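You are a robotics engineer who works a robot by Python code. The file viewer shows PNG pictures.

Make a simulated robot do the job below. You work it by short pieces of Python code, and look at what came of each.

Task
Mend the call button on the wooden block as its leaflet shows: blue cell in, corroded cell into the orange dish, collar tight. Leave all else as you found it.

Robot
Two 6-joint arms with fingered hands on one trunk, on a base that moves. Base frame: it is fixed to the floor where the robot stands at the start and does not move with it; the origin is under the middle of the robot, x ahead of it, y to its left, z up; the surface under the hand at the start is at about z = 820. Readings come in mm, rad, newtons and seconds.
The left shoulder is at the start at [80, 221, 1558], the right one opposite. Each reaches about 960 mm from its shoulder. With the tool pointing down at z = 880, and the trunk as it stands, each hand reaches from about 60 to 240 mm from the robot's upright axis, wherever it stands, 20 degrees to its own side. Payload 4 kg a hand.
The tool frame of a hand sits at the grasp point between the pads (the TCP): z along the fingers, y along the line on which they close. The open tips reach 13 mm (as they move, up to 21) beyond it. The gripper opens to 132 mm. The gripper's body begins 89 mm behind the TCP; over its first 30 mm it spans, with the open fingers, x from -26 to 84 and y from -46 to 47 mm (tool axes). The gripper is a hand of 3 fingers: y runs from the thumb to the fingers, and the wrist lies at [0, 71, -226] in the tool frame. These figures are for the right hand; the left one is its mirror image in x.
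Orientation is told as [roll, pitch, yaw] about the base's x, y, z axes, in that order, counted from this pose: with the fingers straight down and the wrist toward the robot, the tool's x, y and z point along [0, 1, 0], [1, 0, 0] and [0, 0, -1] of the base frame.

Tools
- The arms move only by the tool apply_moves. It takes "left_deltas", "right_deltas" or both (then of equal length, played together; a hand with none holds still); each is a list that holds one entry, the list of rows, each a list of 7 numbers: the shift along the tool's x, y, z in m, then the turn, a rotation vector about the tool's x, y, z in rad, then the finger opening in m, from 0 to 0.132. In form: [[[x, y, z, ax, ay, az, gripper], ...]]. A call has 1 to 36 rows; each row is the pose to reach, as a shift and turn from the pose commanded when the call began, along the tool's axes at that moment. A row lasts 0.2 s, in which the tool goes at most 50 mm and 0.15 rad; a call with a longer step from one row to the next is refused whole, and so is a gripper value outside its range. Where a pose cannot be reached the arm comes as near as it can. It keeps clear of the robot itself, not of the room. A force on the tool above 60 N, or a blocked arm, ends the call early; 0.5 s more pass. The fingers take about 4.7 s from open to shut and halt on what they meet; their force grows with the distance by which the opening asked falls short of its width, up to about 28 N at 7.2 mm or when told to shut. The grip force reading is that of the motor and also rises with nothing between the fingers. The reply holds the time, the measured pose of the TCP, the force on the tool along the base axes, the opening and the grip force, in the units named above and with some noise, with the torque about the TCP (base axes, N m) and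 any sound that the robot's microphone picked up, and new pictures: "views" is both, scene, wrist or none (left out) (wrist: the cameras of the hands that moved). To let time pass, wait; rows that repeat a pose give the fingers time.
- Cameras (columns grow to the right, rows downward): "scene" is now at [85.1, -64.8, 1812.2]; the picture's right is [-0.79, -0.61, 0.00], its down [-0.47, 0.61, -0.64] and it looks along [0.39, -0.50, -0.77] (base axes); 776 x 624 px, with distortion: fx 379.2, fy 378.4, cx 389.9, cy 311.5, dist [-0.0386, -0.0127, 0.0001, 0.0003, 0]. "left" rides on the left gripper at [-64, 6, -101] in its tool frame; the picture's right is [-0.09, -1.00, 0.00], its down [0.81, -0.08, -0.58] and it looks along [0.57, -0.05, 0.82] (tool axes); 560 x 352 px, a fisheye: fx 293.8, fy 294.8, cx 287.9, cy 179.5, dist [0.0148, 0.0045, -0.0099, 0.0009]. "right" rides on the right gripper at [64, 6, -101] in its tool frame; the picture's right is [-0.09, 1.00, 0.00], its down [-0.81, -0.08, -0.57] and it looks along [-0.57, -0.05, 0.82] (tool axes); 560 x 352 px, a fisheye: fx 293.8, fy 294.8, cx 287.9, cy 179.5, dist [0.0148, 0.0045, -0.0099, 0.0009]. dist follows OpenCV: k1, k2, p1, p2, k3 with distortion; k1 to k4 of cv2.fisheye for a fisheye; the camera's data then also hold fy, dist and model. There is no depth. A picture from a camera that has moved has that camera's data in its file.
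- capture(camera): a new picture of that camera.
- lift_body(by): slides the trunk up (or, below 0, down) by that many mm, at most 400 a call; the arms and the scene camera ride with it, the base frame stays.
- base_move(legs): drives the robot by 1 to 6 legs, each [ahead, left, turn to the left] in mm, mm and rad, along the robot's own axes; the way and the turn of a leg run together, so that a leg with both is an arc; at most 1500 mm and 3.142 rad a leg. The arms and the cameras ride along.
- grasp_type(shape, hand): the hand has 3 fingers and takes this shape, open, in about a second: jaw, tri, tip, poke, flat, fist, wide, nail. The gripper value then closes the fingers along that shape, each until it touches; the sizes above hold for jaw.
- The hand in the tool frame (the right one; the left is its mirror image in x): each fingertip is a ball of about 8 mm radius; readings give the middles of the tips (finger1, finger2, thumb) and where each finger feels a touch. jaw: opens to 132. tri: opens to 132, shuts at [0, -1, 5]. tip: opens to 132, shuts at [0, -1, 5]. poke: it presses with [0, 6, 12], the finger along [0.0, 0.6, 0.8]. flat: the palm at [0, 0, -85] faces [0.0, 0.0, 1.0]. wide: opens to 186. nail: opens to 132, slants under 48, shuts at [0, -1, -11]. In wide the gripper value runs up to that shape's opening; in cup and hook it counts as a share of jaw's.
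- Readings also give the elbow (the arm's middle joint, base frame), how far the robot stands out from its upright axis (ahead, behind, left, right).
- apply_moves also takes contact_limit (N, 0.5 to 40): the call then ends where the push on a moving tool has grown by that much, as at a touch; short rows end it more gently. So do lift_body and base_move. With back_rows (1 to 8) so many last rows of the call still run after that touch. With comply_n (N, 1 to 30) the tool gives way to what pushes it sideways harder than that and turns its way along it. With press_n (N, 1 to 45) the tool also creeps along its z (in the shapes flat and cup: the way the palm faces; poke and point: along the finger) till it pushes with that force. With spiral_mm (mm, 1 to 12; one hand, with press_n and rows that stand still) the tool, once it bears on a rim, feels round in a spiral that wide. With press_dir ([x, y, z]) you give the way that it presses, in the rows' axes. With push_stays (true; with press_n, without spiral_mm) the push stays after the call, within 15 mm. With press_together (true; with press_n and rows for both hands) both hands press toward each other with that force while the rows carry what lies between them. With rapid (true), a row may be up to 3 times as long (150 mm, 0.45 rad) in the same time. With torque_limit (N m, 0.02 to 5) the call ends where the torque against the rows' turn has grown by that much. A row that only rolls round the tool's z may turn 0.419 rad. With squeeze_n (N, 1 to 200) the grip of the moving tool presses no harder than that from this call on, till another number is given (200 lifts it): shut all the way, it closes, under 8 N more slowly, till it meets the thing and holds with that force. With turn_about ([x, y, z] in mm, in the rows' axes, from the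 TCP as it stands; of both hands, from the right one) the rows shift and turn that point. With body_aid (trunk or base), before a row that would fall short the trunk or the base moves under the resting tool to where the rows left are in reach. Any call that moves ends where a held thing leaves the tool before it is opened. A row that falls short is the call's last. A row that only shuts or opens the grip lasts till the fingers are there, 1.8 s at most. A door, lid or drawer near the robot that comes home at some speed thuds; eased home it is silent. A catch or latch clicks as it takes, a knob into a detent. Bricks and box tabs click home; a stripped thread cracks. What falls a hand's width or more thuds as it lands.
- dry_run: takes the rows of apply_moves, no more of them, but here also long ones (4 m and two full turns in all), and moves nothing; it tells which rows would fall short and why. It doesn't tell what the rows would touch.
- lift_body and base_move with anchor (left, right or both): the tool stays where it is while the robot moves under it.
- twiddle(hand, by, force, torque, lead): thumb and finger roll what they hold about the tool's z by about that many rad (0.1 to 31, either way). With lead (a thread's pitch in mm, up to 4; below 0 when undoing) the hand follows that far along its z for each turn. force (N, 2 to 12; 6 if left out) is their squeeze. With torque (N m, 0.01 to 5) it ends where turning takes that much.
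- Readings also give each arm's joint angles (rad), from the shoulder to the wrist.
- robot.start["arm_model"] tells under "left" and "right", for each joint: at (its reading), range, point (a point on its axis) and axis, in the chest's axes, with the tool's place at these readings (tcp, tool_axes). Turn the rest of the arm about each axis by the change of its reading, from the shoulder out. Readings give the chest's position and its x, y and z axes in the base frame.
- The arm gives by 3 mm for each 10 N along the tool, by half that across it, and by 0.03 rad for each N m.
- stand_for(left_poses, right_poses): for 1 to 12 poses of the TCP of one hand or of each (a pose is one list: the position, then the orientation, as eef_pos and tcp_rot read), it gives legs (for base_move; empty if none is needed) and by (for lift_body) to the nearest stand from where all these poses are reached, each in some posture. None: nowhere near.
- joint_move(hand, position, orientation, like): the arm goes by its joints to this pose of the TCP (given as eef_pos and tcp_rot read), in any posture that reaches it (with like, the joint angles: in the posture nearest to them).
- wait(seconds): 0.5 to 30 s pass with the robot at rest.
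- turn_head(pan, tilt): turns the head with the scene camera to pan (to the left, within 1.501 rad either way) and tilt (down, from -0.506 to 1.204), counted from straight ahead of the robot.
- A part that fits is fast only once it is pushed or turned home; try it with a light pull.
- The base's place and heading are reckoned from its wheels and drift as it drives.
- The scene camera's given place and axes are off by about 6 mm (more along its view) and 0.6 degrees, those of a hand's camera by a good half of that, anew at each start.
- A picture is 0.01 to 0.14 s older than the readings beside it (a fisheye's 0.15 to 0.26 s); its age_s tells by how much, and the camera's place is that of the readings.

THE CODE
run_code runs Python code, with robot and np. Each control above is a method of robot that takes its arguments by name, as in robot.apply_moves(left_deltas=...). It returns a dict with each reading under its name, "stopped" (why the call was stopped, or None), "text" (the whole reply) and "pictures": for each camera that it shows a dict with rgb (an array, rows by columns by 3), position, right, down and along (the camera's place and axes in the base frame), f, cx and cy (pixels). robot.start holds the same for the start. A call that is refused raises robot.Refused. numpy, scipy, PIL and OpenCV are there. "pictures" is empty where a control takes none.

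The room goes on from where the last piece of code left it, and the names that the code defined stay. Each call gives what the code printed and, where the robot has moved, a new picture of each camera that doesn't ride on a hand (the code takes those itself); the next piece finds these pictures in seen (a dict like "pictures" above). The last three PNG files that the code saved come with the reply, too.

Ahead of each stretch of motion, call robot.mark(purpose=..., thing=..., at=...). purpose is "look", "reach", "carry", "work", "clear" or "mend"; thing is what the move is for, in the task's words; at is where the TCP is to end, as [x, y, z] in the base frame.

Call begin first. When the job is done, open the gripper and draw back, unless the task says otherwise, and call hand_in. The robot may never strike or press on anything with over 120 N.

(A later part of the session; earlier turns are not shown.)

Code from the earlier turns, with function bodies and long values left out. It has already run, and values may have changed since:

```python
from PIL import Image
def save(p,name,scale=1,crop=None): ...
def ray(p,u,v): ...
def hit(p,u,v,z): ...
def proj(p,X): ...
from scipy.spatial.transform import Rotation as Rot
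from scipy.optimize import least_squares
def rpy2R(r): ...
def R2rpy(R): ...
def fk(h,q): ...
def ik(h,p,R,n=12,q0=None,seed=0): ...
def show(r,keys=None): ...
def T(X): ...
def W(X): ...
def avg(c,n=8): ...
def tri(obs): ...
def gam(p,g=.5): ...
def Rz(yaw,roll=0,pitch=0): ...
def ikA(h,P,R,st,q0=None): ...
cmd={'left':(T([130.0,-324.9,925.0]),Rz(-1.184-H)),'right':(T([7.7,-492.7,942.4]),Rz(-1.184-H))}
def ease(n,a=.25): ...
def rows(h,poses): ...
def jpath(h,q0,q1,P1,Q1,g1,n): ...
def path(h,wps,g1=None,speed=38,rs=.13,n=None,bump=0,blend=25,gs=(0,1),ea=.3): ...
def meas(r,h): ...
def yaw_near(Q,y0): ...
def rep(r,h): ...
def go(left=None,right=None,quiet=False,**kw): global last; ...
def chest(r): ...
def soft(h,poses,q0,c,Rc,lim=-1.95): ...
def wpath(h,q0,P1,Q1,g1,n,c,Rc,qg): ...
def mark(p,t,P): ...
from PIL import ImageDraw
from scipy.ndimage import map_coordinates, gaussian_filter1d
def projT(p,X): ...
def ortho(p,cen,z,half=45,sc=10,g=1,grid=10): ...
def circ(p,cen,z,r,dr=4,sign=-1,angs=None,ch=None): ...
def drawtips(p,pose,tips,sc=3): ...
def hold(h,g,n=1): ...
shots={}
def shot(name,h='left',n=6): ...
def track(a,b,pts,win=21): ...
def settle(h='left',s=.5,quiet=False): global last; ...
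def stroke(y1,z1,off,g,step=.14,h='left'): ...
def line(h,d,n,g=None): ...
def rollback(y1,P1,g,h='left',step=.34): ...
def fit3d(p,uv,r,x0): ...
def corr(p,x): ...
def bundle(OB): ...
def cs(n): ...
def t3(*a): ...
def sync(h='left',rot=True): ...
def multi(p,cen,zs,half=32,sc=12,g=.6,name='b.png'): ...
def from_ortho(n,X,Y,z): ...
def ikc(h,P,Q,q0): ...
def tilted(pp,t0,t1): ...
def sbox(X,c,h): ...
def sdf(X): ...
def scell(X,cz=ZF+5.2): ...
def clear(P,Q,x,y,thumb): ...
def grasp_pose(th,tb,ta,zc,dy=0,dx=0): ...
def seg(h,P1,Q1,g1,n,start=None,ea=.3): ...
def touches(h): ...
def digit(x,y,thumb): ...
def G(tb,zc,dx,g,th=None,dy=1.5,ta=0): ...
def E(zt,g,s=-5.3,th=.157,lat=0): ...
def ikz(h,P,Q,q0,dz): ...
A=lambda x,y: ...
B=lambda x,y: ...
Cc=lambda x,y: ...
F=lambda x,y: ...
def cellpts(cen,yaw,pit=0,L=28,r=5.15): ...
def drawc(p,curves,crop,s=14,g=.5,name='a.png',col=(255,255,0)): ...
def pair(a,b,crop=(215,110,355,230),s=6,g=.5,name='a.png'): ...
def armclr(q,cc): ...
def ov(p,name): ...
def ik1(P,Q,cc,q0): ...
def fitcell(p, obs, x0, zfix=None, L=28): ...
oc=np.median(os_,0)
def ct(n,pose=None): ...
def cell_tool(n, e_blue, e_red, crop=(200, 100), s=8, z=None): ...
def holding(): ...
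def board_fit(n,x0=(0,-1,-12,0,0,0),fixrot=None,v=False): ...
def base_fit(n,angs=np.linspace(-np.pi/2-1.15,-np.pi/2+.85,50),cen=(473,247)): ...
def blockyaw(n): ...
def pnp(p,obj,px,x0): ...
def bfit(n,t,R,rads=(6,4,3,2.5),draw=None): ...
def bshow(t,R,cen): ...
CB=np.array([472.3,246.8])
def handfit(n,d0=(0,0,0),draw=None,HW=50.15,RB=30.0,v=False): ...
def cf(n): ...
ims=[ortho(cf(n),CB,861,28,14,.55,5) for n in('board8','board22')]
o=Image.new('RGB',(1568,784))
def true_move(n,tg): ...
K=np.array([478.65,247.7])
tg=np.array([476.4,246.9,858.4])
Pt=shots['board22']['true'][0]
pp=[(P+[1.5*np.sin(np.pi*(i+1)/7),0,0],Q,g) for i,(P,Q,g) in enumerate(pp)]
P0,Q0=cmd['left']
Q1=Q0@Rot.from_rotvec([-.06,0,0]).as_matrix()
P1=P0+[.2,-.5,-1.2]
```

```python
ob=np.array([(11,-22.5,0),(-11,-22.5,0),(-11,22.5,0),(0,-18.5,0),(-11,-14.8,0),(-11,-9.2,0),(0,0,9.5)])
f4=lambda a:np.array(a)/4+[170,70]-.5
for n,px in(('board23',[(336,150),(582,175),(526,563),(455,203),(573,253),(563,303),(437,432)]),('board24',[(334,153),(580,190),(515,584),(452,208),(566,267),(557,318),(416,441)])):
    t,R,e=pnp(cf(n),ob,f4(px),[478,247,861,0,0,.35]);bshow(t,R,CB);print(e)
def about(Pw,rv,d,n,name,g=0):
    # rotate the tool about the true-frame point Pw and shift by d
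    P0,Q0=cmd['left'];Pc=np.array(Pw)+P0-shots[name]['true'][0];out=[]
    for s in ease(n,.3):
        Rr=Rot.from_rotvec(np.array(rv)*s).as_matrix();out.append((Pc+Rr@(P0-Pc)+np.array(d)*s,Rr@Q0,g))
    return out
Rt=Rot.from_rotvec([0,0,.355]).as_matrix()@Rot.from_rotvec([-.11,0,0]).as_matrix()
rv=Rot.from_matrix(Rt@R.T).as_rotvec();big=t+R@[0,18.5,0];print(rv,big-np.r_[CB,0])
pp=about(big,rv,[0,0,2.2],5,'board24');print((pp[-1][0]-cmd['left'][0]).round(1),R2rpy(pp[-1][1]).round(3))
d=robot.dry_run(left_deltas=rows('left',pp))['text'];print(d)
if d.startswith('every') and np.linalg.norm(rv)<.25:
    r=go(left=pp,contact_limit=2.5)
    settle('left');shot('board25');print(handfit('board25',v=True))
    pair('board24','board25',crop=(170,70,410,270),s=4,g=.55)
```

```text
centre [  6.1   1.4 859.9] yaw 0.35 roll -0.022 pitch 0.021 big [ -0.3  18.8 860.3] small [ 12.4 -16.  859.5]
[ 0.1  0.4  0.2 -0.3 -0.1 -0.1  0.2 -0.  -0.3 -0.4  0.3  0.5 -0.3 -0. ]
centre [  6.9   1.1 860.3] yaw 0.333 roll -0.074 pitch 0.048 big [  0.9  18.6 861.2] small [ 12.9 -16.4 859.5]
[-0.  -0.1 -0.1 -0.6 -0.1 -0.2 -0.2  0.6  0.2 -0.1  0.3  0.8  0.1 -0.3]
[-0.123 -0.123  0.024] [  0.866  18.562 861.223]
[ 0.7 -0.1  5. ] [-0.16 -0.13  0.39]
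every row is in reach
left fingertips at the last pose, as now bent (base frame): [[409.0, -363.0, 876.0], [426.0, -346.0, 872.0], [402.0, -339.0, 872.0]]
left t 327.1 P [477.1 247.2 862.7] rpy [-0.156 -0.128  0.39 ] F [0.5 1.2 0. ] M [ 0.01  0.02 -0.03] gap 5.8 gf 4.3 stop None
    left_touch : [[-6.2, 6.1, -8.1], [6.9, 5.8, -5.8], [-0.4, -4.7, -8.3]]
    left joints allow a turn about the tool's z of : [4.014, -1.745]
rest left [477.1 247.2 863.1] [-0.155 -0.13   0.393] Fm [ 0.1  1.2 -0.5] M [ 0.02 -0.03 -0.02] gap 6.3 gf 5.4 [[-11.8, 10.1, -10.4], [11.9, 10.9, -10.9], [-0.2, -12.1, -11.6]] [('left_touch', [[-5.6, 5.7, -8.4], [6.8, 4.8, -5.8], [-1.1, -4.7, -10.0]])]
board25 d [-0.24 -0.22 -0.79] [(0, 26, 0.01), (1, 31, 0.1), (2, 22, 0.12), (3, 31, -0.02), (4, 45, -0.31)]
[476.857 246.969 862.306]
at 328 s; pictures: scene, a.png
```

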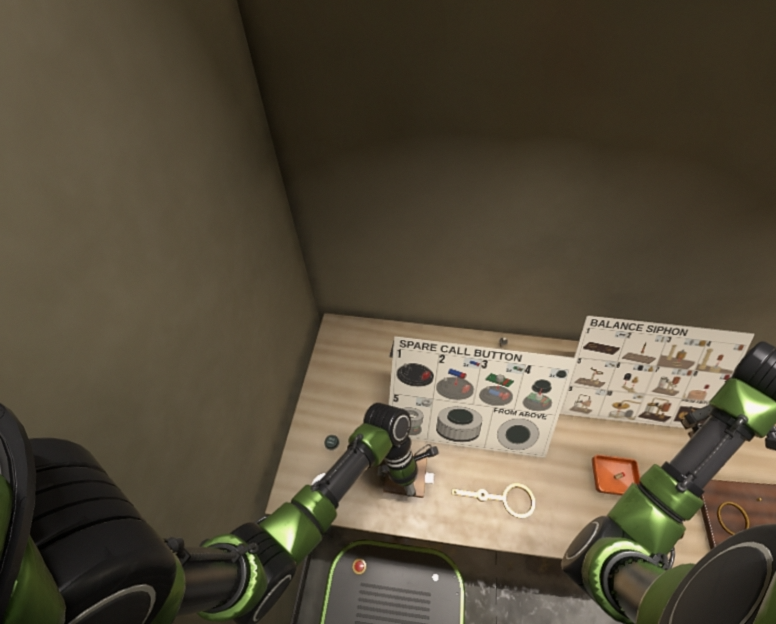

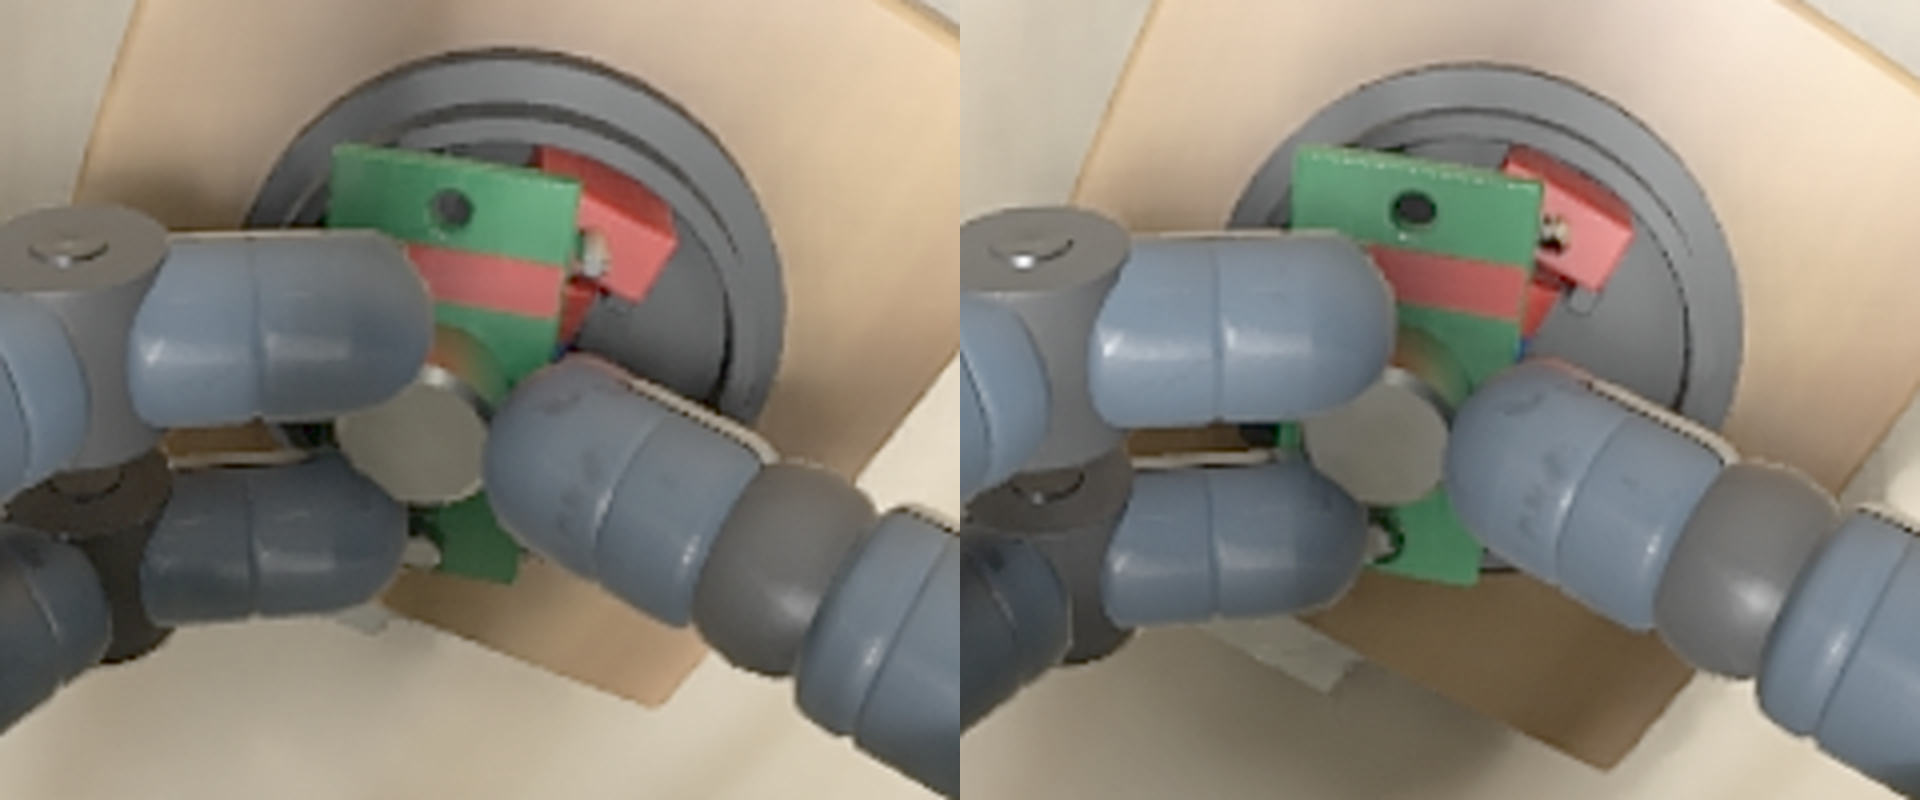

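```python
t,R,e=pnp(cf('board25'),ob,f4([(336,153),(582,190),(518,584),(455,208),(568,267),(560,318),(419,442)]),[478,247,864,0,0,.35]);bshow(t,R,CB);print(e)
P25,Q25=shots['board25']['true'];tb,Rb_=Q25.T@(t-P25),Q25.T@R
big=t+R@[0,18.5,0]
Rt=Rot.from_rotvec([0,0,-.009]).as_matrix()@Rot.from_rotvec([-.13,0,0]).as_matrix();rv=Rot.from_matrix(Rt@R.T).as_rotvec()
dd=np.r_[CB+[.15,18.9]-big[:2],0];print(rv,dd);dd=np.clip(dd,-.7,.7)
pp=about(big,rv,dd,8,'board25');pp=[(P+[0,0,.5*min(1,(8-i-1)/3)],Q,g) for i,(P,Q,g) in enumerate(pp)]
d=robot.dry_run(left_deltas=rows('left',pp))['text'];print(d)
if d.startswith('every'):
    r=go(left=pp,contact_limit=2.5)
    settle('left');shot('board26');print(handfit('board26',v=True))
    pair('board25','board26',crop=(170,70,410,270),s=4,g=.55)
    P,Q=shots['board26']['true'];bshow(P+Q@tb,Q@Rb_,CB)
    save(gam(shots['board26'],.55),'b.png',10,crop=(230,85,350,230))
```

```text
centre [  6.1   1.4 864.8] yaw 0.364 roll 0.007 pitch -0.117 big [ -0.4  18.6 862.6] small [ 12.6 -15.8 867. ]
[-0.  -0.1 -0.  -0.7 -0.1 -0.2 -0.4  0.7  0.4 -0.1  0.2  0.8  0.  -0.4]
[-0.014  0.005 -0.373] [0.578 0.343 0.   ]
every row is in reach
left fingertips at the last pose, as now bent (base frame): [[401.0, -355.0, 876.0], [424.0, -347.0, 872.0], [404.0, -330.0, 873.0]]
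left t 329.6 P [470.7 247.7 863.6] rpy [-0.169 -0.115  0.018] F [ 0.7 -1.8  0.3] M [ 0.02 -0.04 -0.01] gap 6.1 gf 4.0 stop None
    left_touch : [[-6.8, 4.9, -6.3], [7.1, 5.7, -6.5], [-0.4, -5.0, -10.4]]
    left joints allow a turn about the tool's z of : [3.491, -2.269]
rest left [470.8 247.8 863.6] [-0.167 -0.115  0.018] Fm [ 0.2 -1.8 -0. ] M [-0.01 -0.03 -0.01] gap 6.0 gf 5.6 [[-11.8, 10.1, -10.4], [11.9, 10.9, -10.9], [-0.2, -12.1, -11.6]] [('left_touch', [[-6.8, 4.3, -6.9], [7.2, 6.0, -7.4], [-0.1, -5.2, -9.4]])]
board26 d [-0.37 -0.17  0.02] [(0, 19, 0.01), (1, 24, 0.1), (2, 27, 0.01), (3, 32, 0.05), (4, 43, -0.2)]
[470.39  247.654 863.623]
centre [  0.    1.4 866.1] yaw -0.011 roll -0.008 pitch -0.129 big [  0.2  19.8 863.7] small [ -0.2 -16.9 868.5]
at 330 s; pictures: scene, a.png, b.png
```

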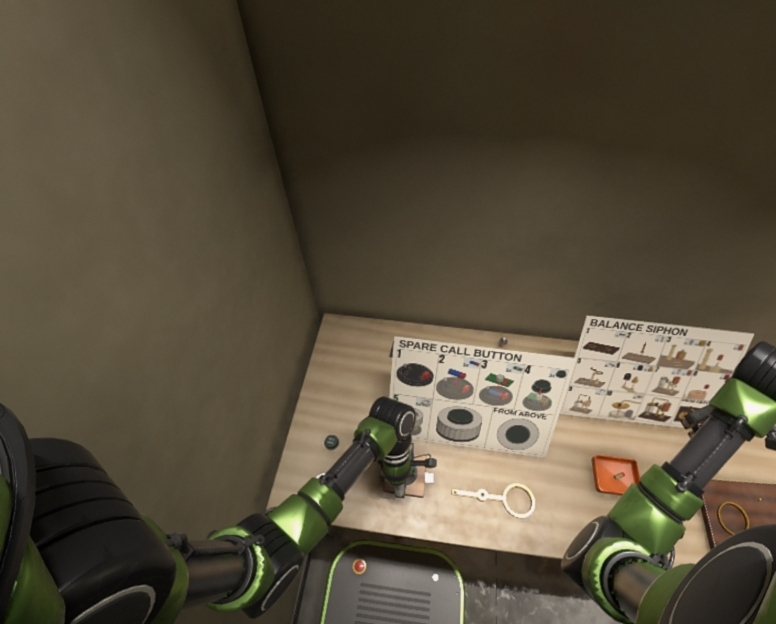

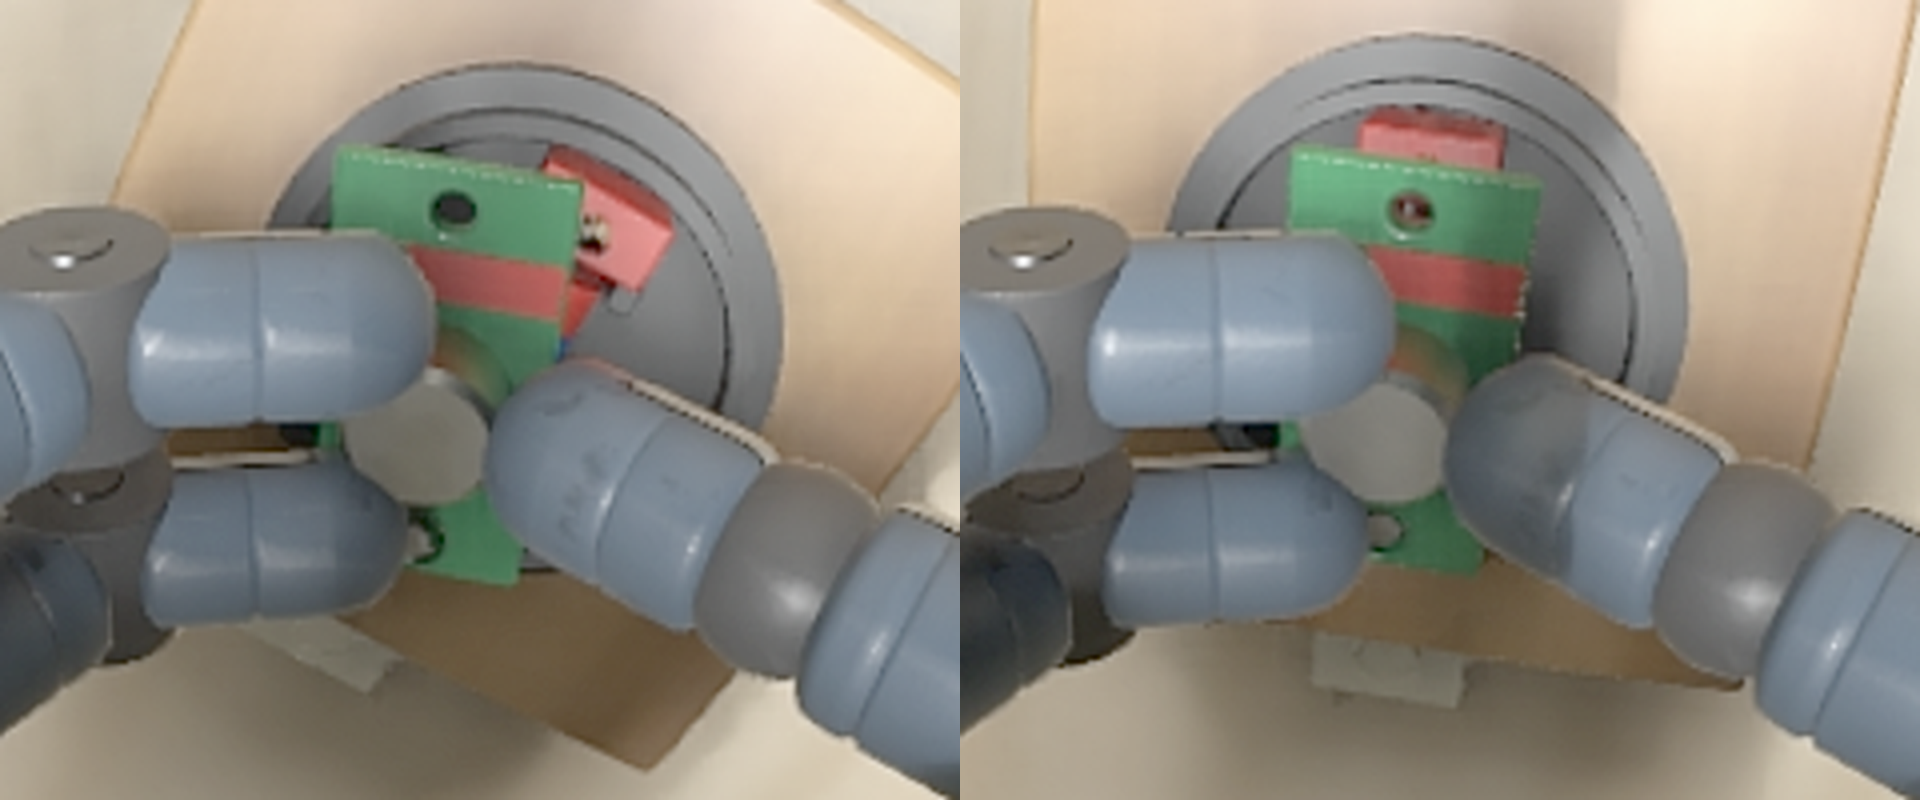

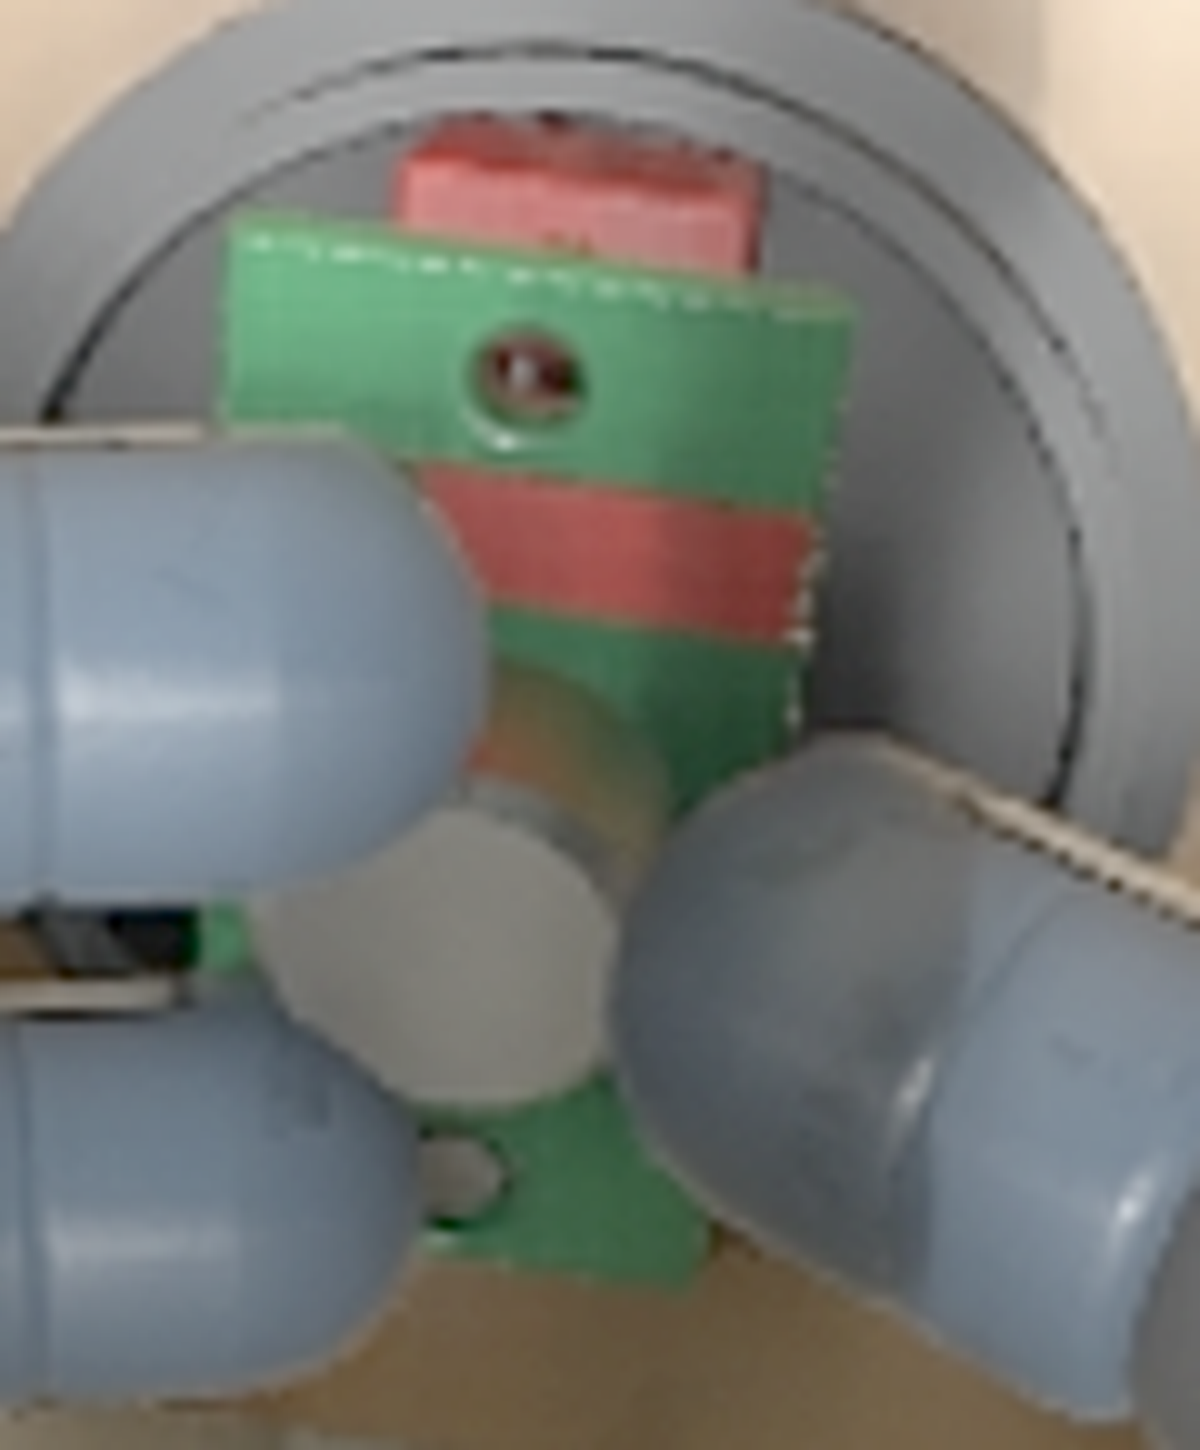

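```python
f10=lambda a:np.array(a)/10+[230,85]-.5
t,R,e=pnp(cf('board26'),ob,f10([(230,238),(855,322),(695,1287),(528,378),(822,517),(803,647),(435,950)]),[472,247,866,0,0,0]);bshow(t,R,CB);print(e)
big=t+R@[0,18.5,0]
mark('carry','green board',(470.4,246,858))
pp=about(big,[.135,0,0],[0,-.7,-1.8],8,'board26')
r=go(left=pp,contact_limit=3.2)
settle('left');shot('board27');print(handfit('board27',v=True))
P,Q=shots['board27']['true'];bshow(P+Q@tb,Q@Rb_,CB)
save(gam(shots['board27'],.55),'b.png',10,crop=(230,85,350,230))
```

```text
centre [  0.1   1.1 866.1] yaw -0.009 roll -0.025 pitch -0.183 big [  0.3  19.3 862.8] small [ -0.1 -17.1 869.5]
[ 0.1 -0.6 -0.3  0.   0.1 -0.1 -0.  -0.1 -0.1  0.1 -0.3  0.5  0.6  0.3]
left t 332.1 P [471.2 247.1 860.1] rpy [-0.065 -0.121  0.007] F [0.2 0.  0.4] M [ 0.01 -0.03  0.01] gap 5.5 gf 6.6 stop stopped in row 7 (left hand): the force on the tool changed by as much as was asked; the commanded pose now lies on the row's line, as far along as the tool got
    left_touch : [[-7.3, 5.5, -5.3], [6.5, 5.5, -6.3], [2.4, -6.2, -8.6]]
    left joints allow a turn about the tool's z of : [3.665, -2.269]
    stopped in row 7 (left hand) : the force on the tool changed by as much as was asked; the commanded pose now lies on the row's line, as far along as the tool got
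rest left [471.9 247.6 859. ] [-0.057 -0.119  0.007] Fm [-0.2 -0.   0.2] M [-0.02  0.01  0.03] gap 5.5 gf 4.4 [[-12.0, 10.7, -10.9], [11.9, 10.9, -10.9], [0.0, -12.0, -11.9]] [('left_touch', [[-7.1, 6.1, -5.8], [7.4, 5.9, -7.0], [0.9, -6.1, -9.6]])]
board27 d [-0.85 -0.68  1.32] [(0, 21, 0.11), (1, 32, 0.05), (2, 23, 0.1), (4, 63, -0.39)]
[471.013 246.915 860.318]
centre [  0.6   0.4 862.8] yaw -0.009 roll -0.006 pitch -0.02 big [  0.8  18.9 862.5] small [  0.5 -18.1 863.2]
at 333 s; pictures: scene, b.png
```

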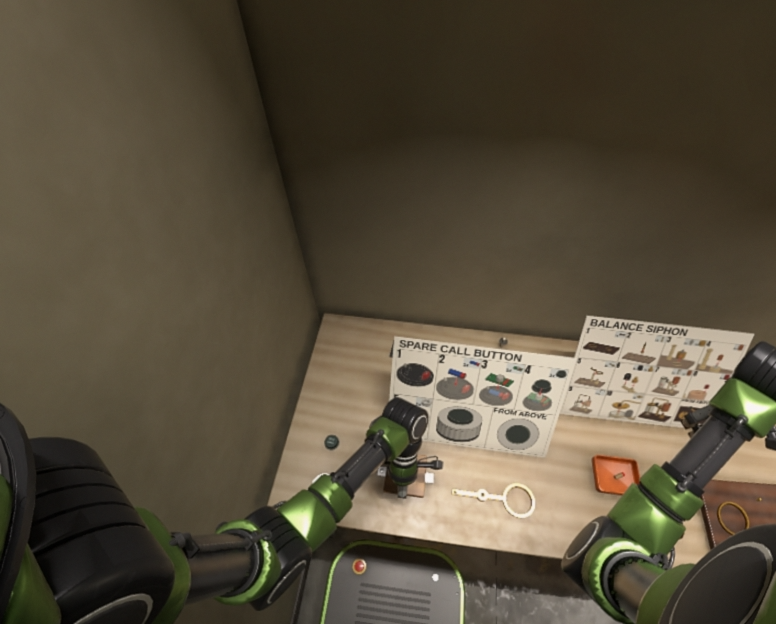

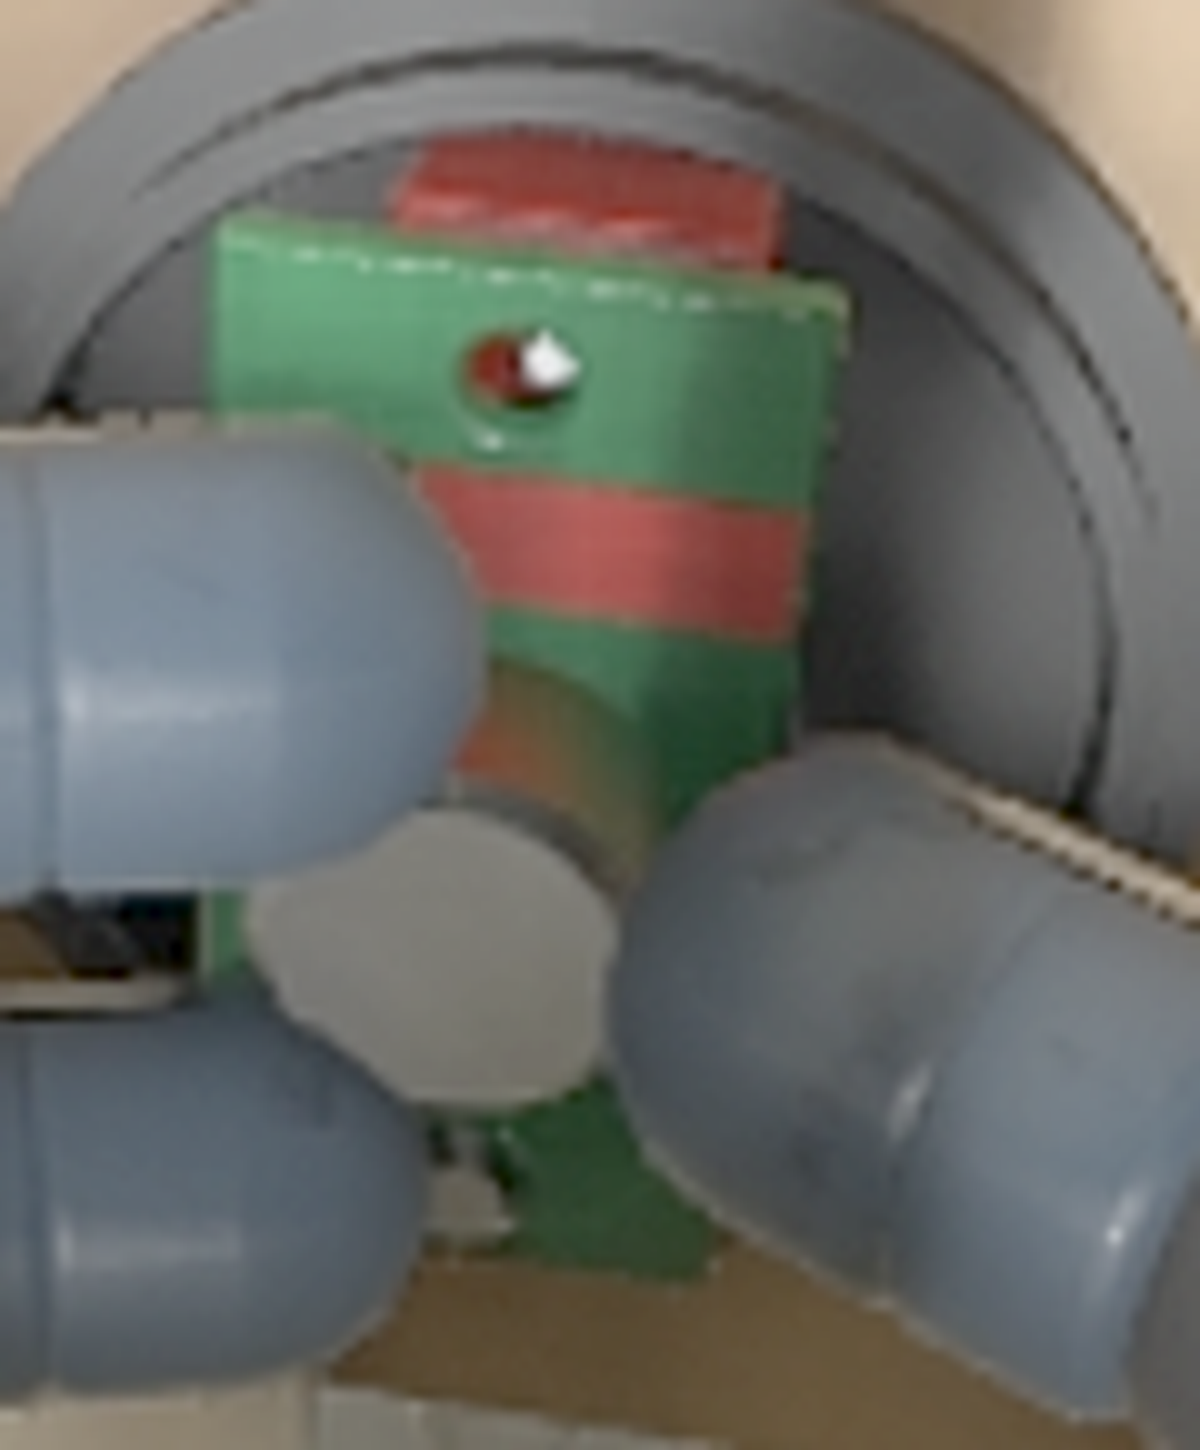

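```python
pp=about(np.r_[CB+[0,18.5],861.5],[.06,0,0],[-.6,-.2,-1.8],5,'board27')
r=go(left=pp,contact_limit=3)
settle('left');shot('board28');print(handfit('board28',v=True))
P,Q=shots['board28']['true'];bshow(P+Q@tb,Q@Rb_,CB)
save(gam(shots['board28'],.55),'b.png',10,crop=(230,85,350,230))
```

```text
left t 334.4 P [471.  247.7 857.9] rpy [ 0.003 -0.118 -0.002] F [ 0.2 -0.8  0. ] M [-0.03  0.01 -0.01] gap 5.6 gf 5.7 stop stopped in row 5 (left hand): the force on the tool changed by as much as was asked; the commanded pose now lies on the row's line, as far along as the tool got
    left_touch : [[-7.0, 6.2, -7.4], [6.3, 6.0, -6.5], [-0.6, -5.1, -9.0]]
    left joints allow a turn about the tool's z of : [3.665, -2.269]
    stopped in row 5 (left hand) : the force on the tool changed by as much as was asked; the commanded pose now lies on the row's line, as far along as the tool got
rest left [471.2 247.8 857.8] [ 0.003 -0.118 -0.002] Fm [ 0.2  0.2 -0. ] M [ 0.04 -0.03  0.02] gap 5.6 gf 4.5 [[-12.2, 8.9, -11.2], [11.9, 10.9, -10.9], [1.1, -11.5, -12.5]] [('left_touch', [[-7.3, 6.4, -6.9], [7.1, 5.8, -5.5], [-0.1, -5.2, -8.9]])]
board28 d [-0.78 -0.95  0.22] [(0, 22, 0.0), (1, 32, -0.0), (2, 22, 0.51), (4, 63, -0.21)]
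[470.39 246.82 858.02]
centre [  0.    0.2 860.6] yaw -0.011 roll -0.008 pitch 0.04 big [  0.2  18.7 861.3] small [ -0.2 -18.3 859.8]
at 335 s; pictures: scene, b.png
```

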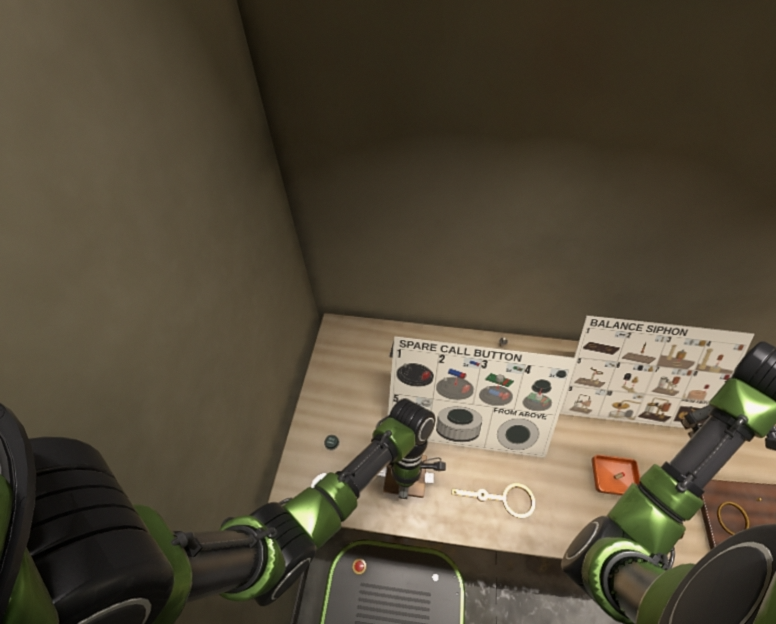

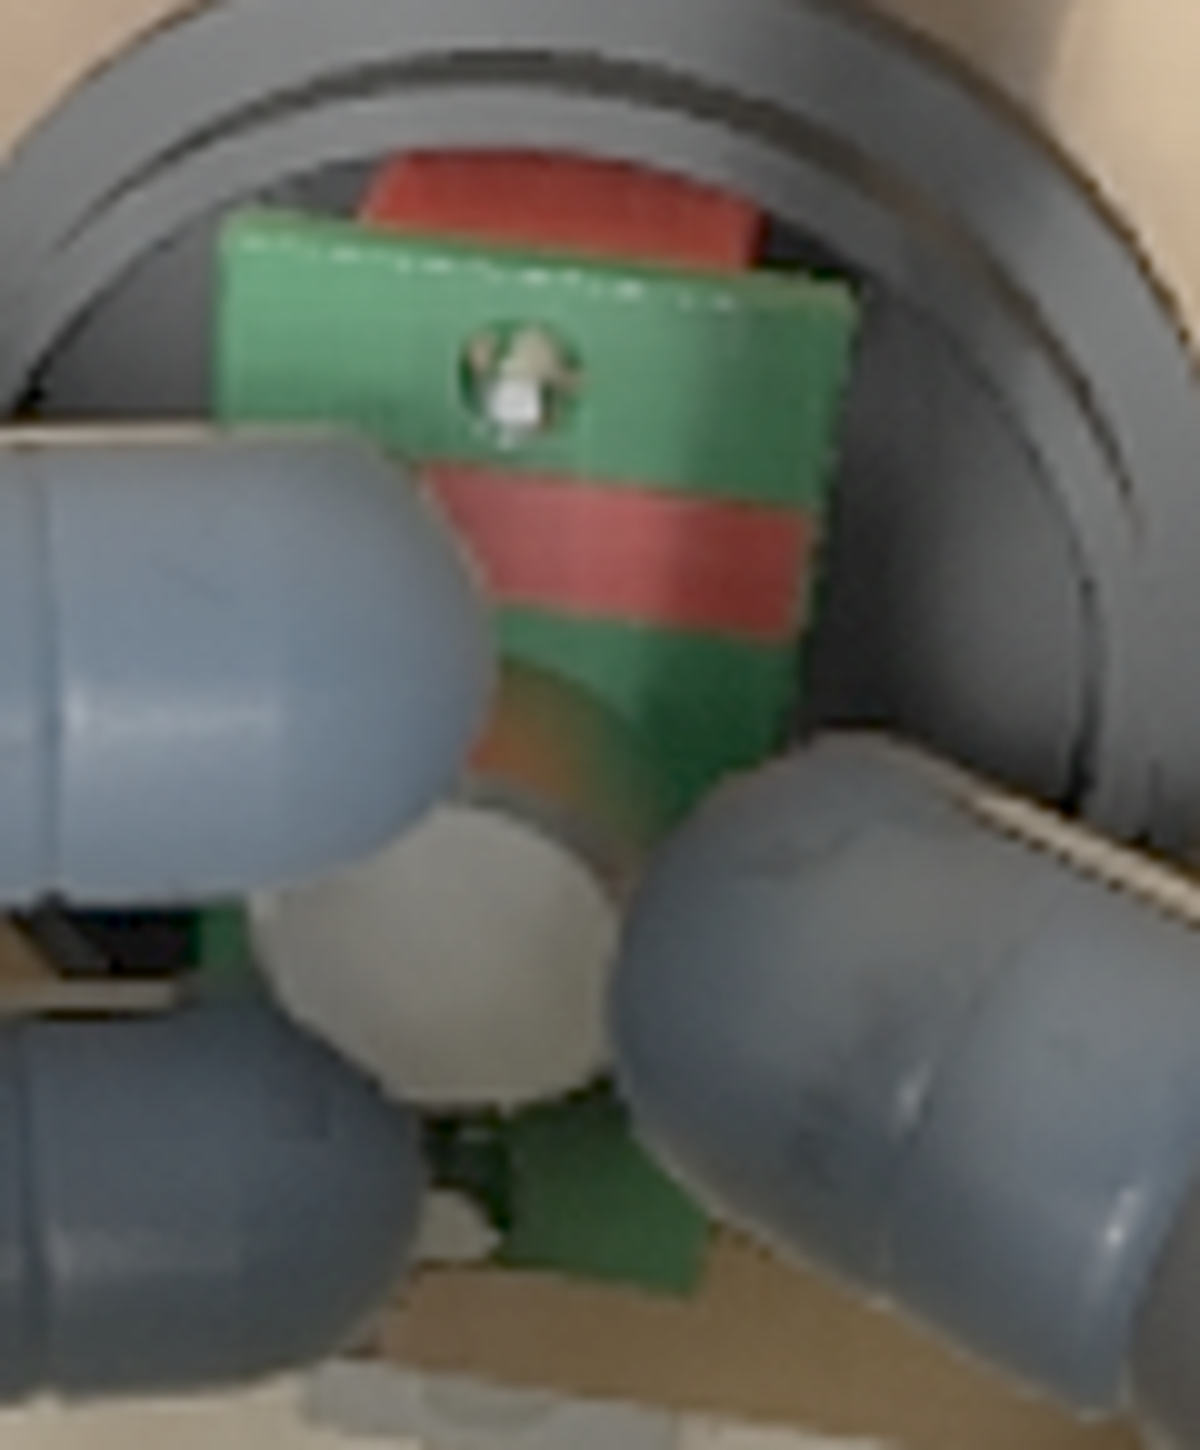

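```python
mark('clear','green board',(474,256,880))
P0,Q0=cmd['left']
pp=hold('left',19,2)+seg('left',P0+[1,4,20],Rz(.2,0,-.06),30,5,start=(P0,Q0,19))
d=robot.dry_run(left_deltas=rows('left',pp))['text'];print(d)
r=go(left=pp)
if r['stopped']: r=go(left=seg('left',P0+[1,4,20],Rz(.2,0,-.06),30,5))
settle('left');shot('board29');print(handfit('board29',v=True))
bshow(*bfit('board29',np.r_[CB,860.5],np.eye(3)),CB-(shots['board29']['true'][0]-shots['board29']['pose'][0])[:2])
save(gam(shots['board29'],.6),'b.png',6,crop=(190,50,390,220))
ims=[]
for n in['cap0','cap1','cap2','cap3','board0','cap4']:
    s=shots[n];print(n,s['hand'],s['pose'][0].round(1),R2rpy(s['pose'][1]).round(3),s['tips'])
    ims.append(Image.fromarray(gam(s,.6)['rgb']).crop((170,50,410,230)).resize((800,600),Image.LANCZOS))
o=Image.new('RGB',(1600,1800));[o.paste(im,(800*(i%2),600*(i//2))) for i,im in enumerate(ims)];o.save('a.png')
```

```text
every row is in reach
left fingertips at the last pose, as now bent (base frame): [[406.0, -356.0, 890.0], [427.0, -344.0, 890.0], [404.0, -331.0, 889.0]]
left t 337.6 P [473.4 248.8 877.4] rpy [-0.001 -0.061  0.195] F [-0.5 -0.7  0.3] M [ 0.01  0.02 -0.01] gap 29.2 gf 0.1 stop None
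    left joints allow a turn about the tool's z of : [3.84, -2.094]
rest left [473.2 248.8 877.3] [-0.001 -0.061  0.195] Fm [-0.1 -0.3 -0. ] M [-0.   -0.06 -0.03] gap 29.2 gf 0.1 [[-11.3, 23.0, -11.1], [12.3, 23.2, -11.4], [0.7, -23.4, -12.5]] []
board29 d [-0.29  0.78  0.32] [(0, 32, -0.08), (1, 30, -0.09), (2, 37, 0.34), (4, 88, -0.26)]
[472.911 249.552 877.618]
centre [  0.4  -0.4 861.6] yaw -0.012 roll -0.012 pitch 0.024 big [  0.7  18.1 862. ] small [  0.2 -18.9 861.1]
cap0 left [474.  248.8 912.8] [-0.005  0.004  1.567] [[-12.5, 34.8, 5.2], [11.7, 35.2, 4.6], [-0.4, -35.3, 3.8]]
cap1 left [474.7 246.8 875.2] [-0.005  0.004  1.567] [[-12.2, 19.4, 5.2], [12.0, 22.4, 5.3], [0.3, -22.9, 4.4]]
cap2 left [475.8 245.9 901.7] [-0.005  0.004  1.567] [[-12.1, 20.8, 4.5], [12.0, 22.4, 5.3], [0.3, -22.9, 4.4]]
cap3 left [529.3 451.1 834.1] [-0.002  0.     1.57 ] [[-12.1, 19.6, 4.8], [11.3, 21.9, 5.7], [-0.3, -23.4, 4.2]]
board0 left [477.4 247.6 902.3] [-0.002  0.001  1.57 ] [[-11.8, 20.9, 5.0], [11.9, 21.1, 5.3], [-1.2, -21.6, 5.0]]
cap4 left [530.3 450.  842.6] [-0.002  0.001  1.57 ] [[-12.1, 28.2, 4.6], [12.0, 29.6, 4.4], [-0.2, -31.6, 3.7]]
at 338 s; pictures: scene, b.png, a.png
```

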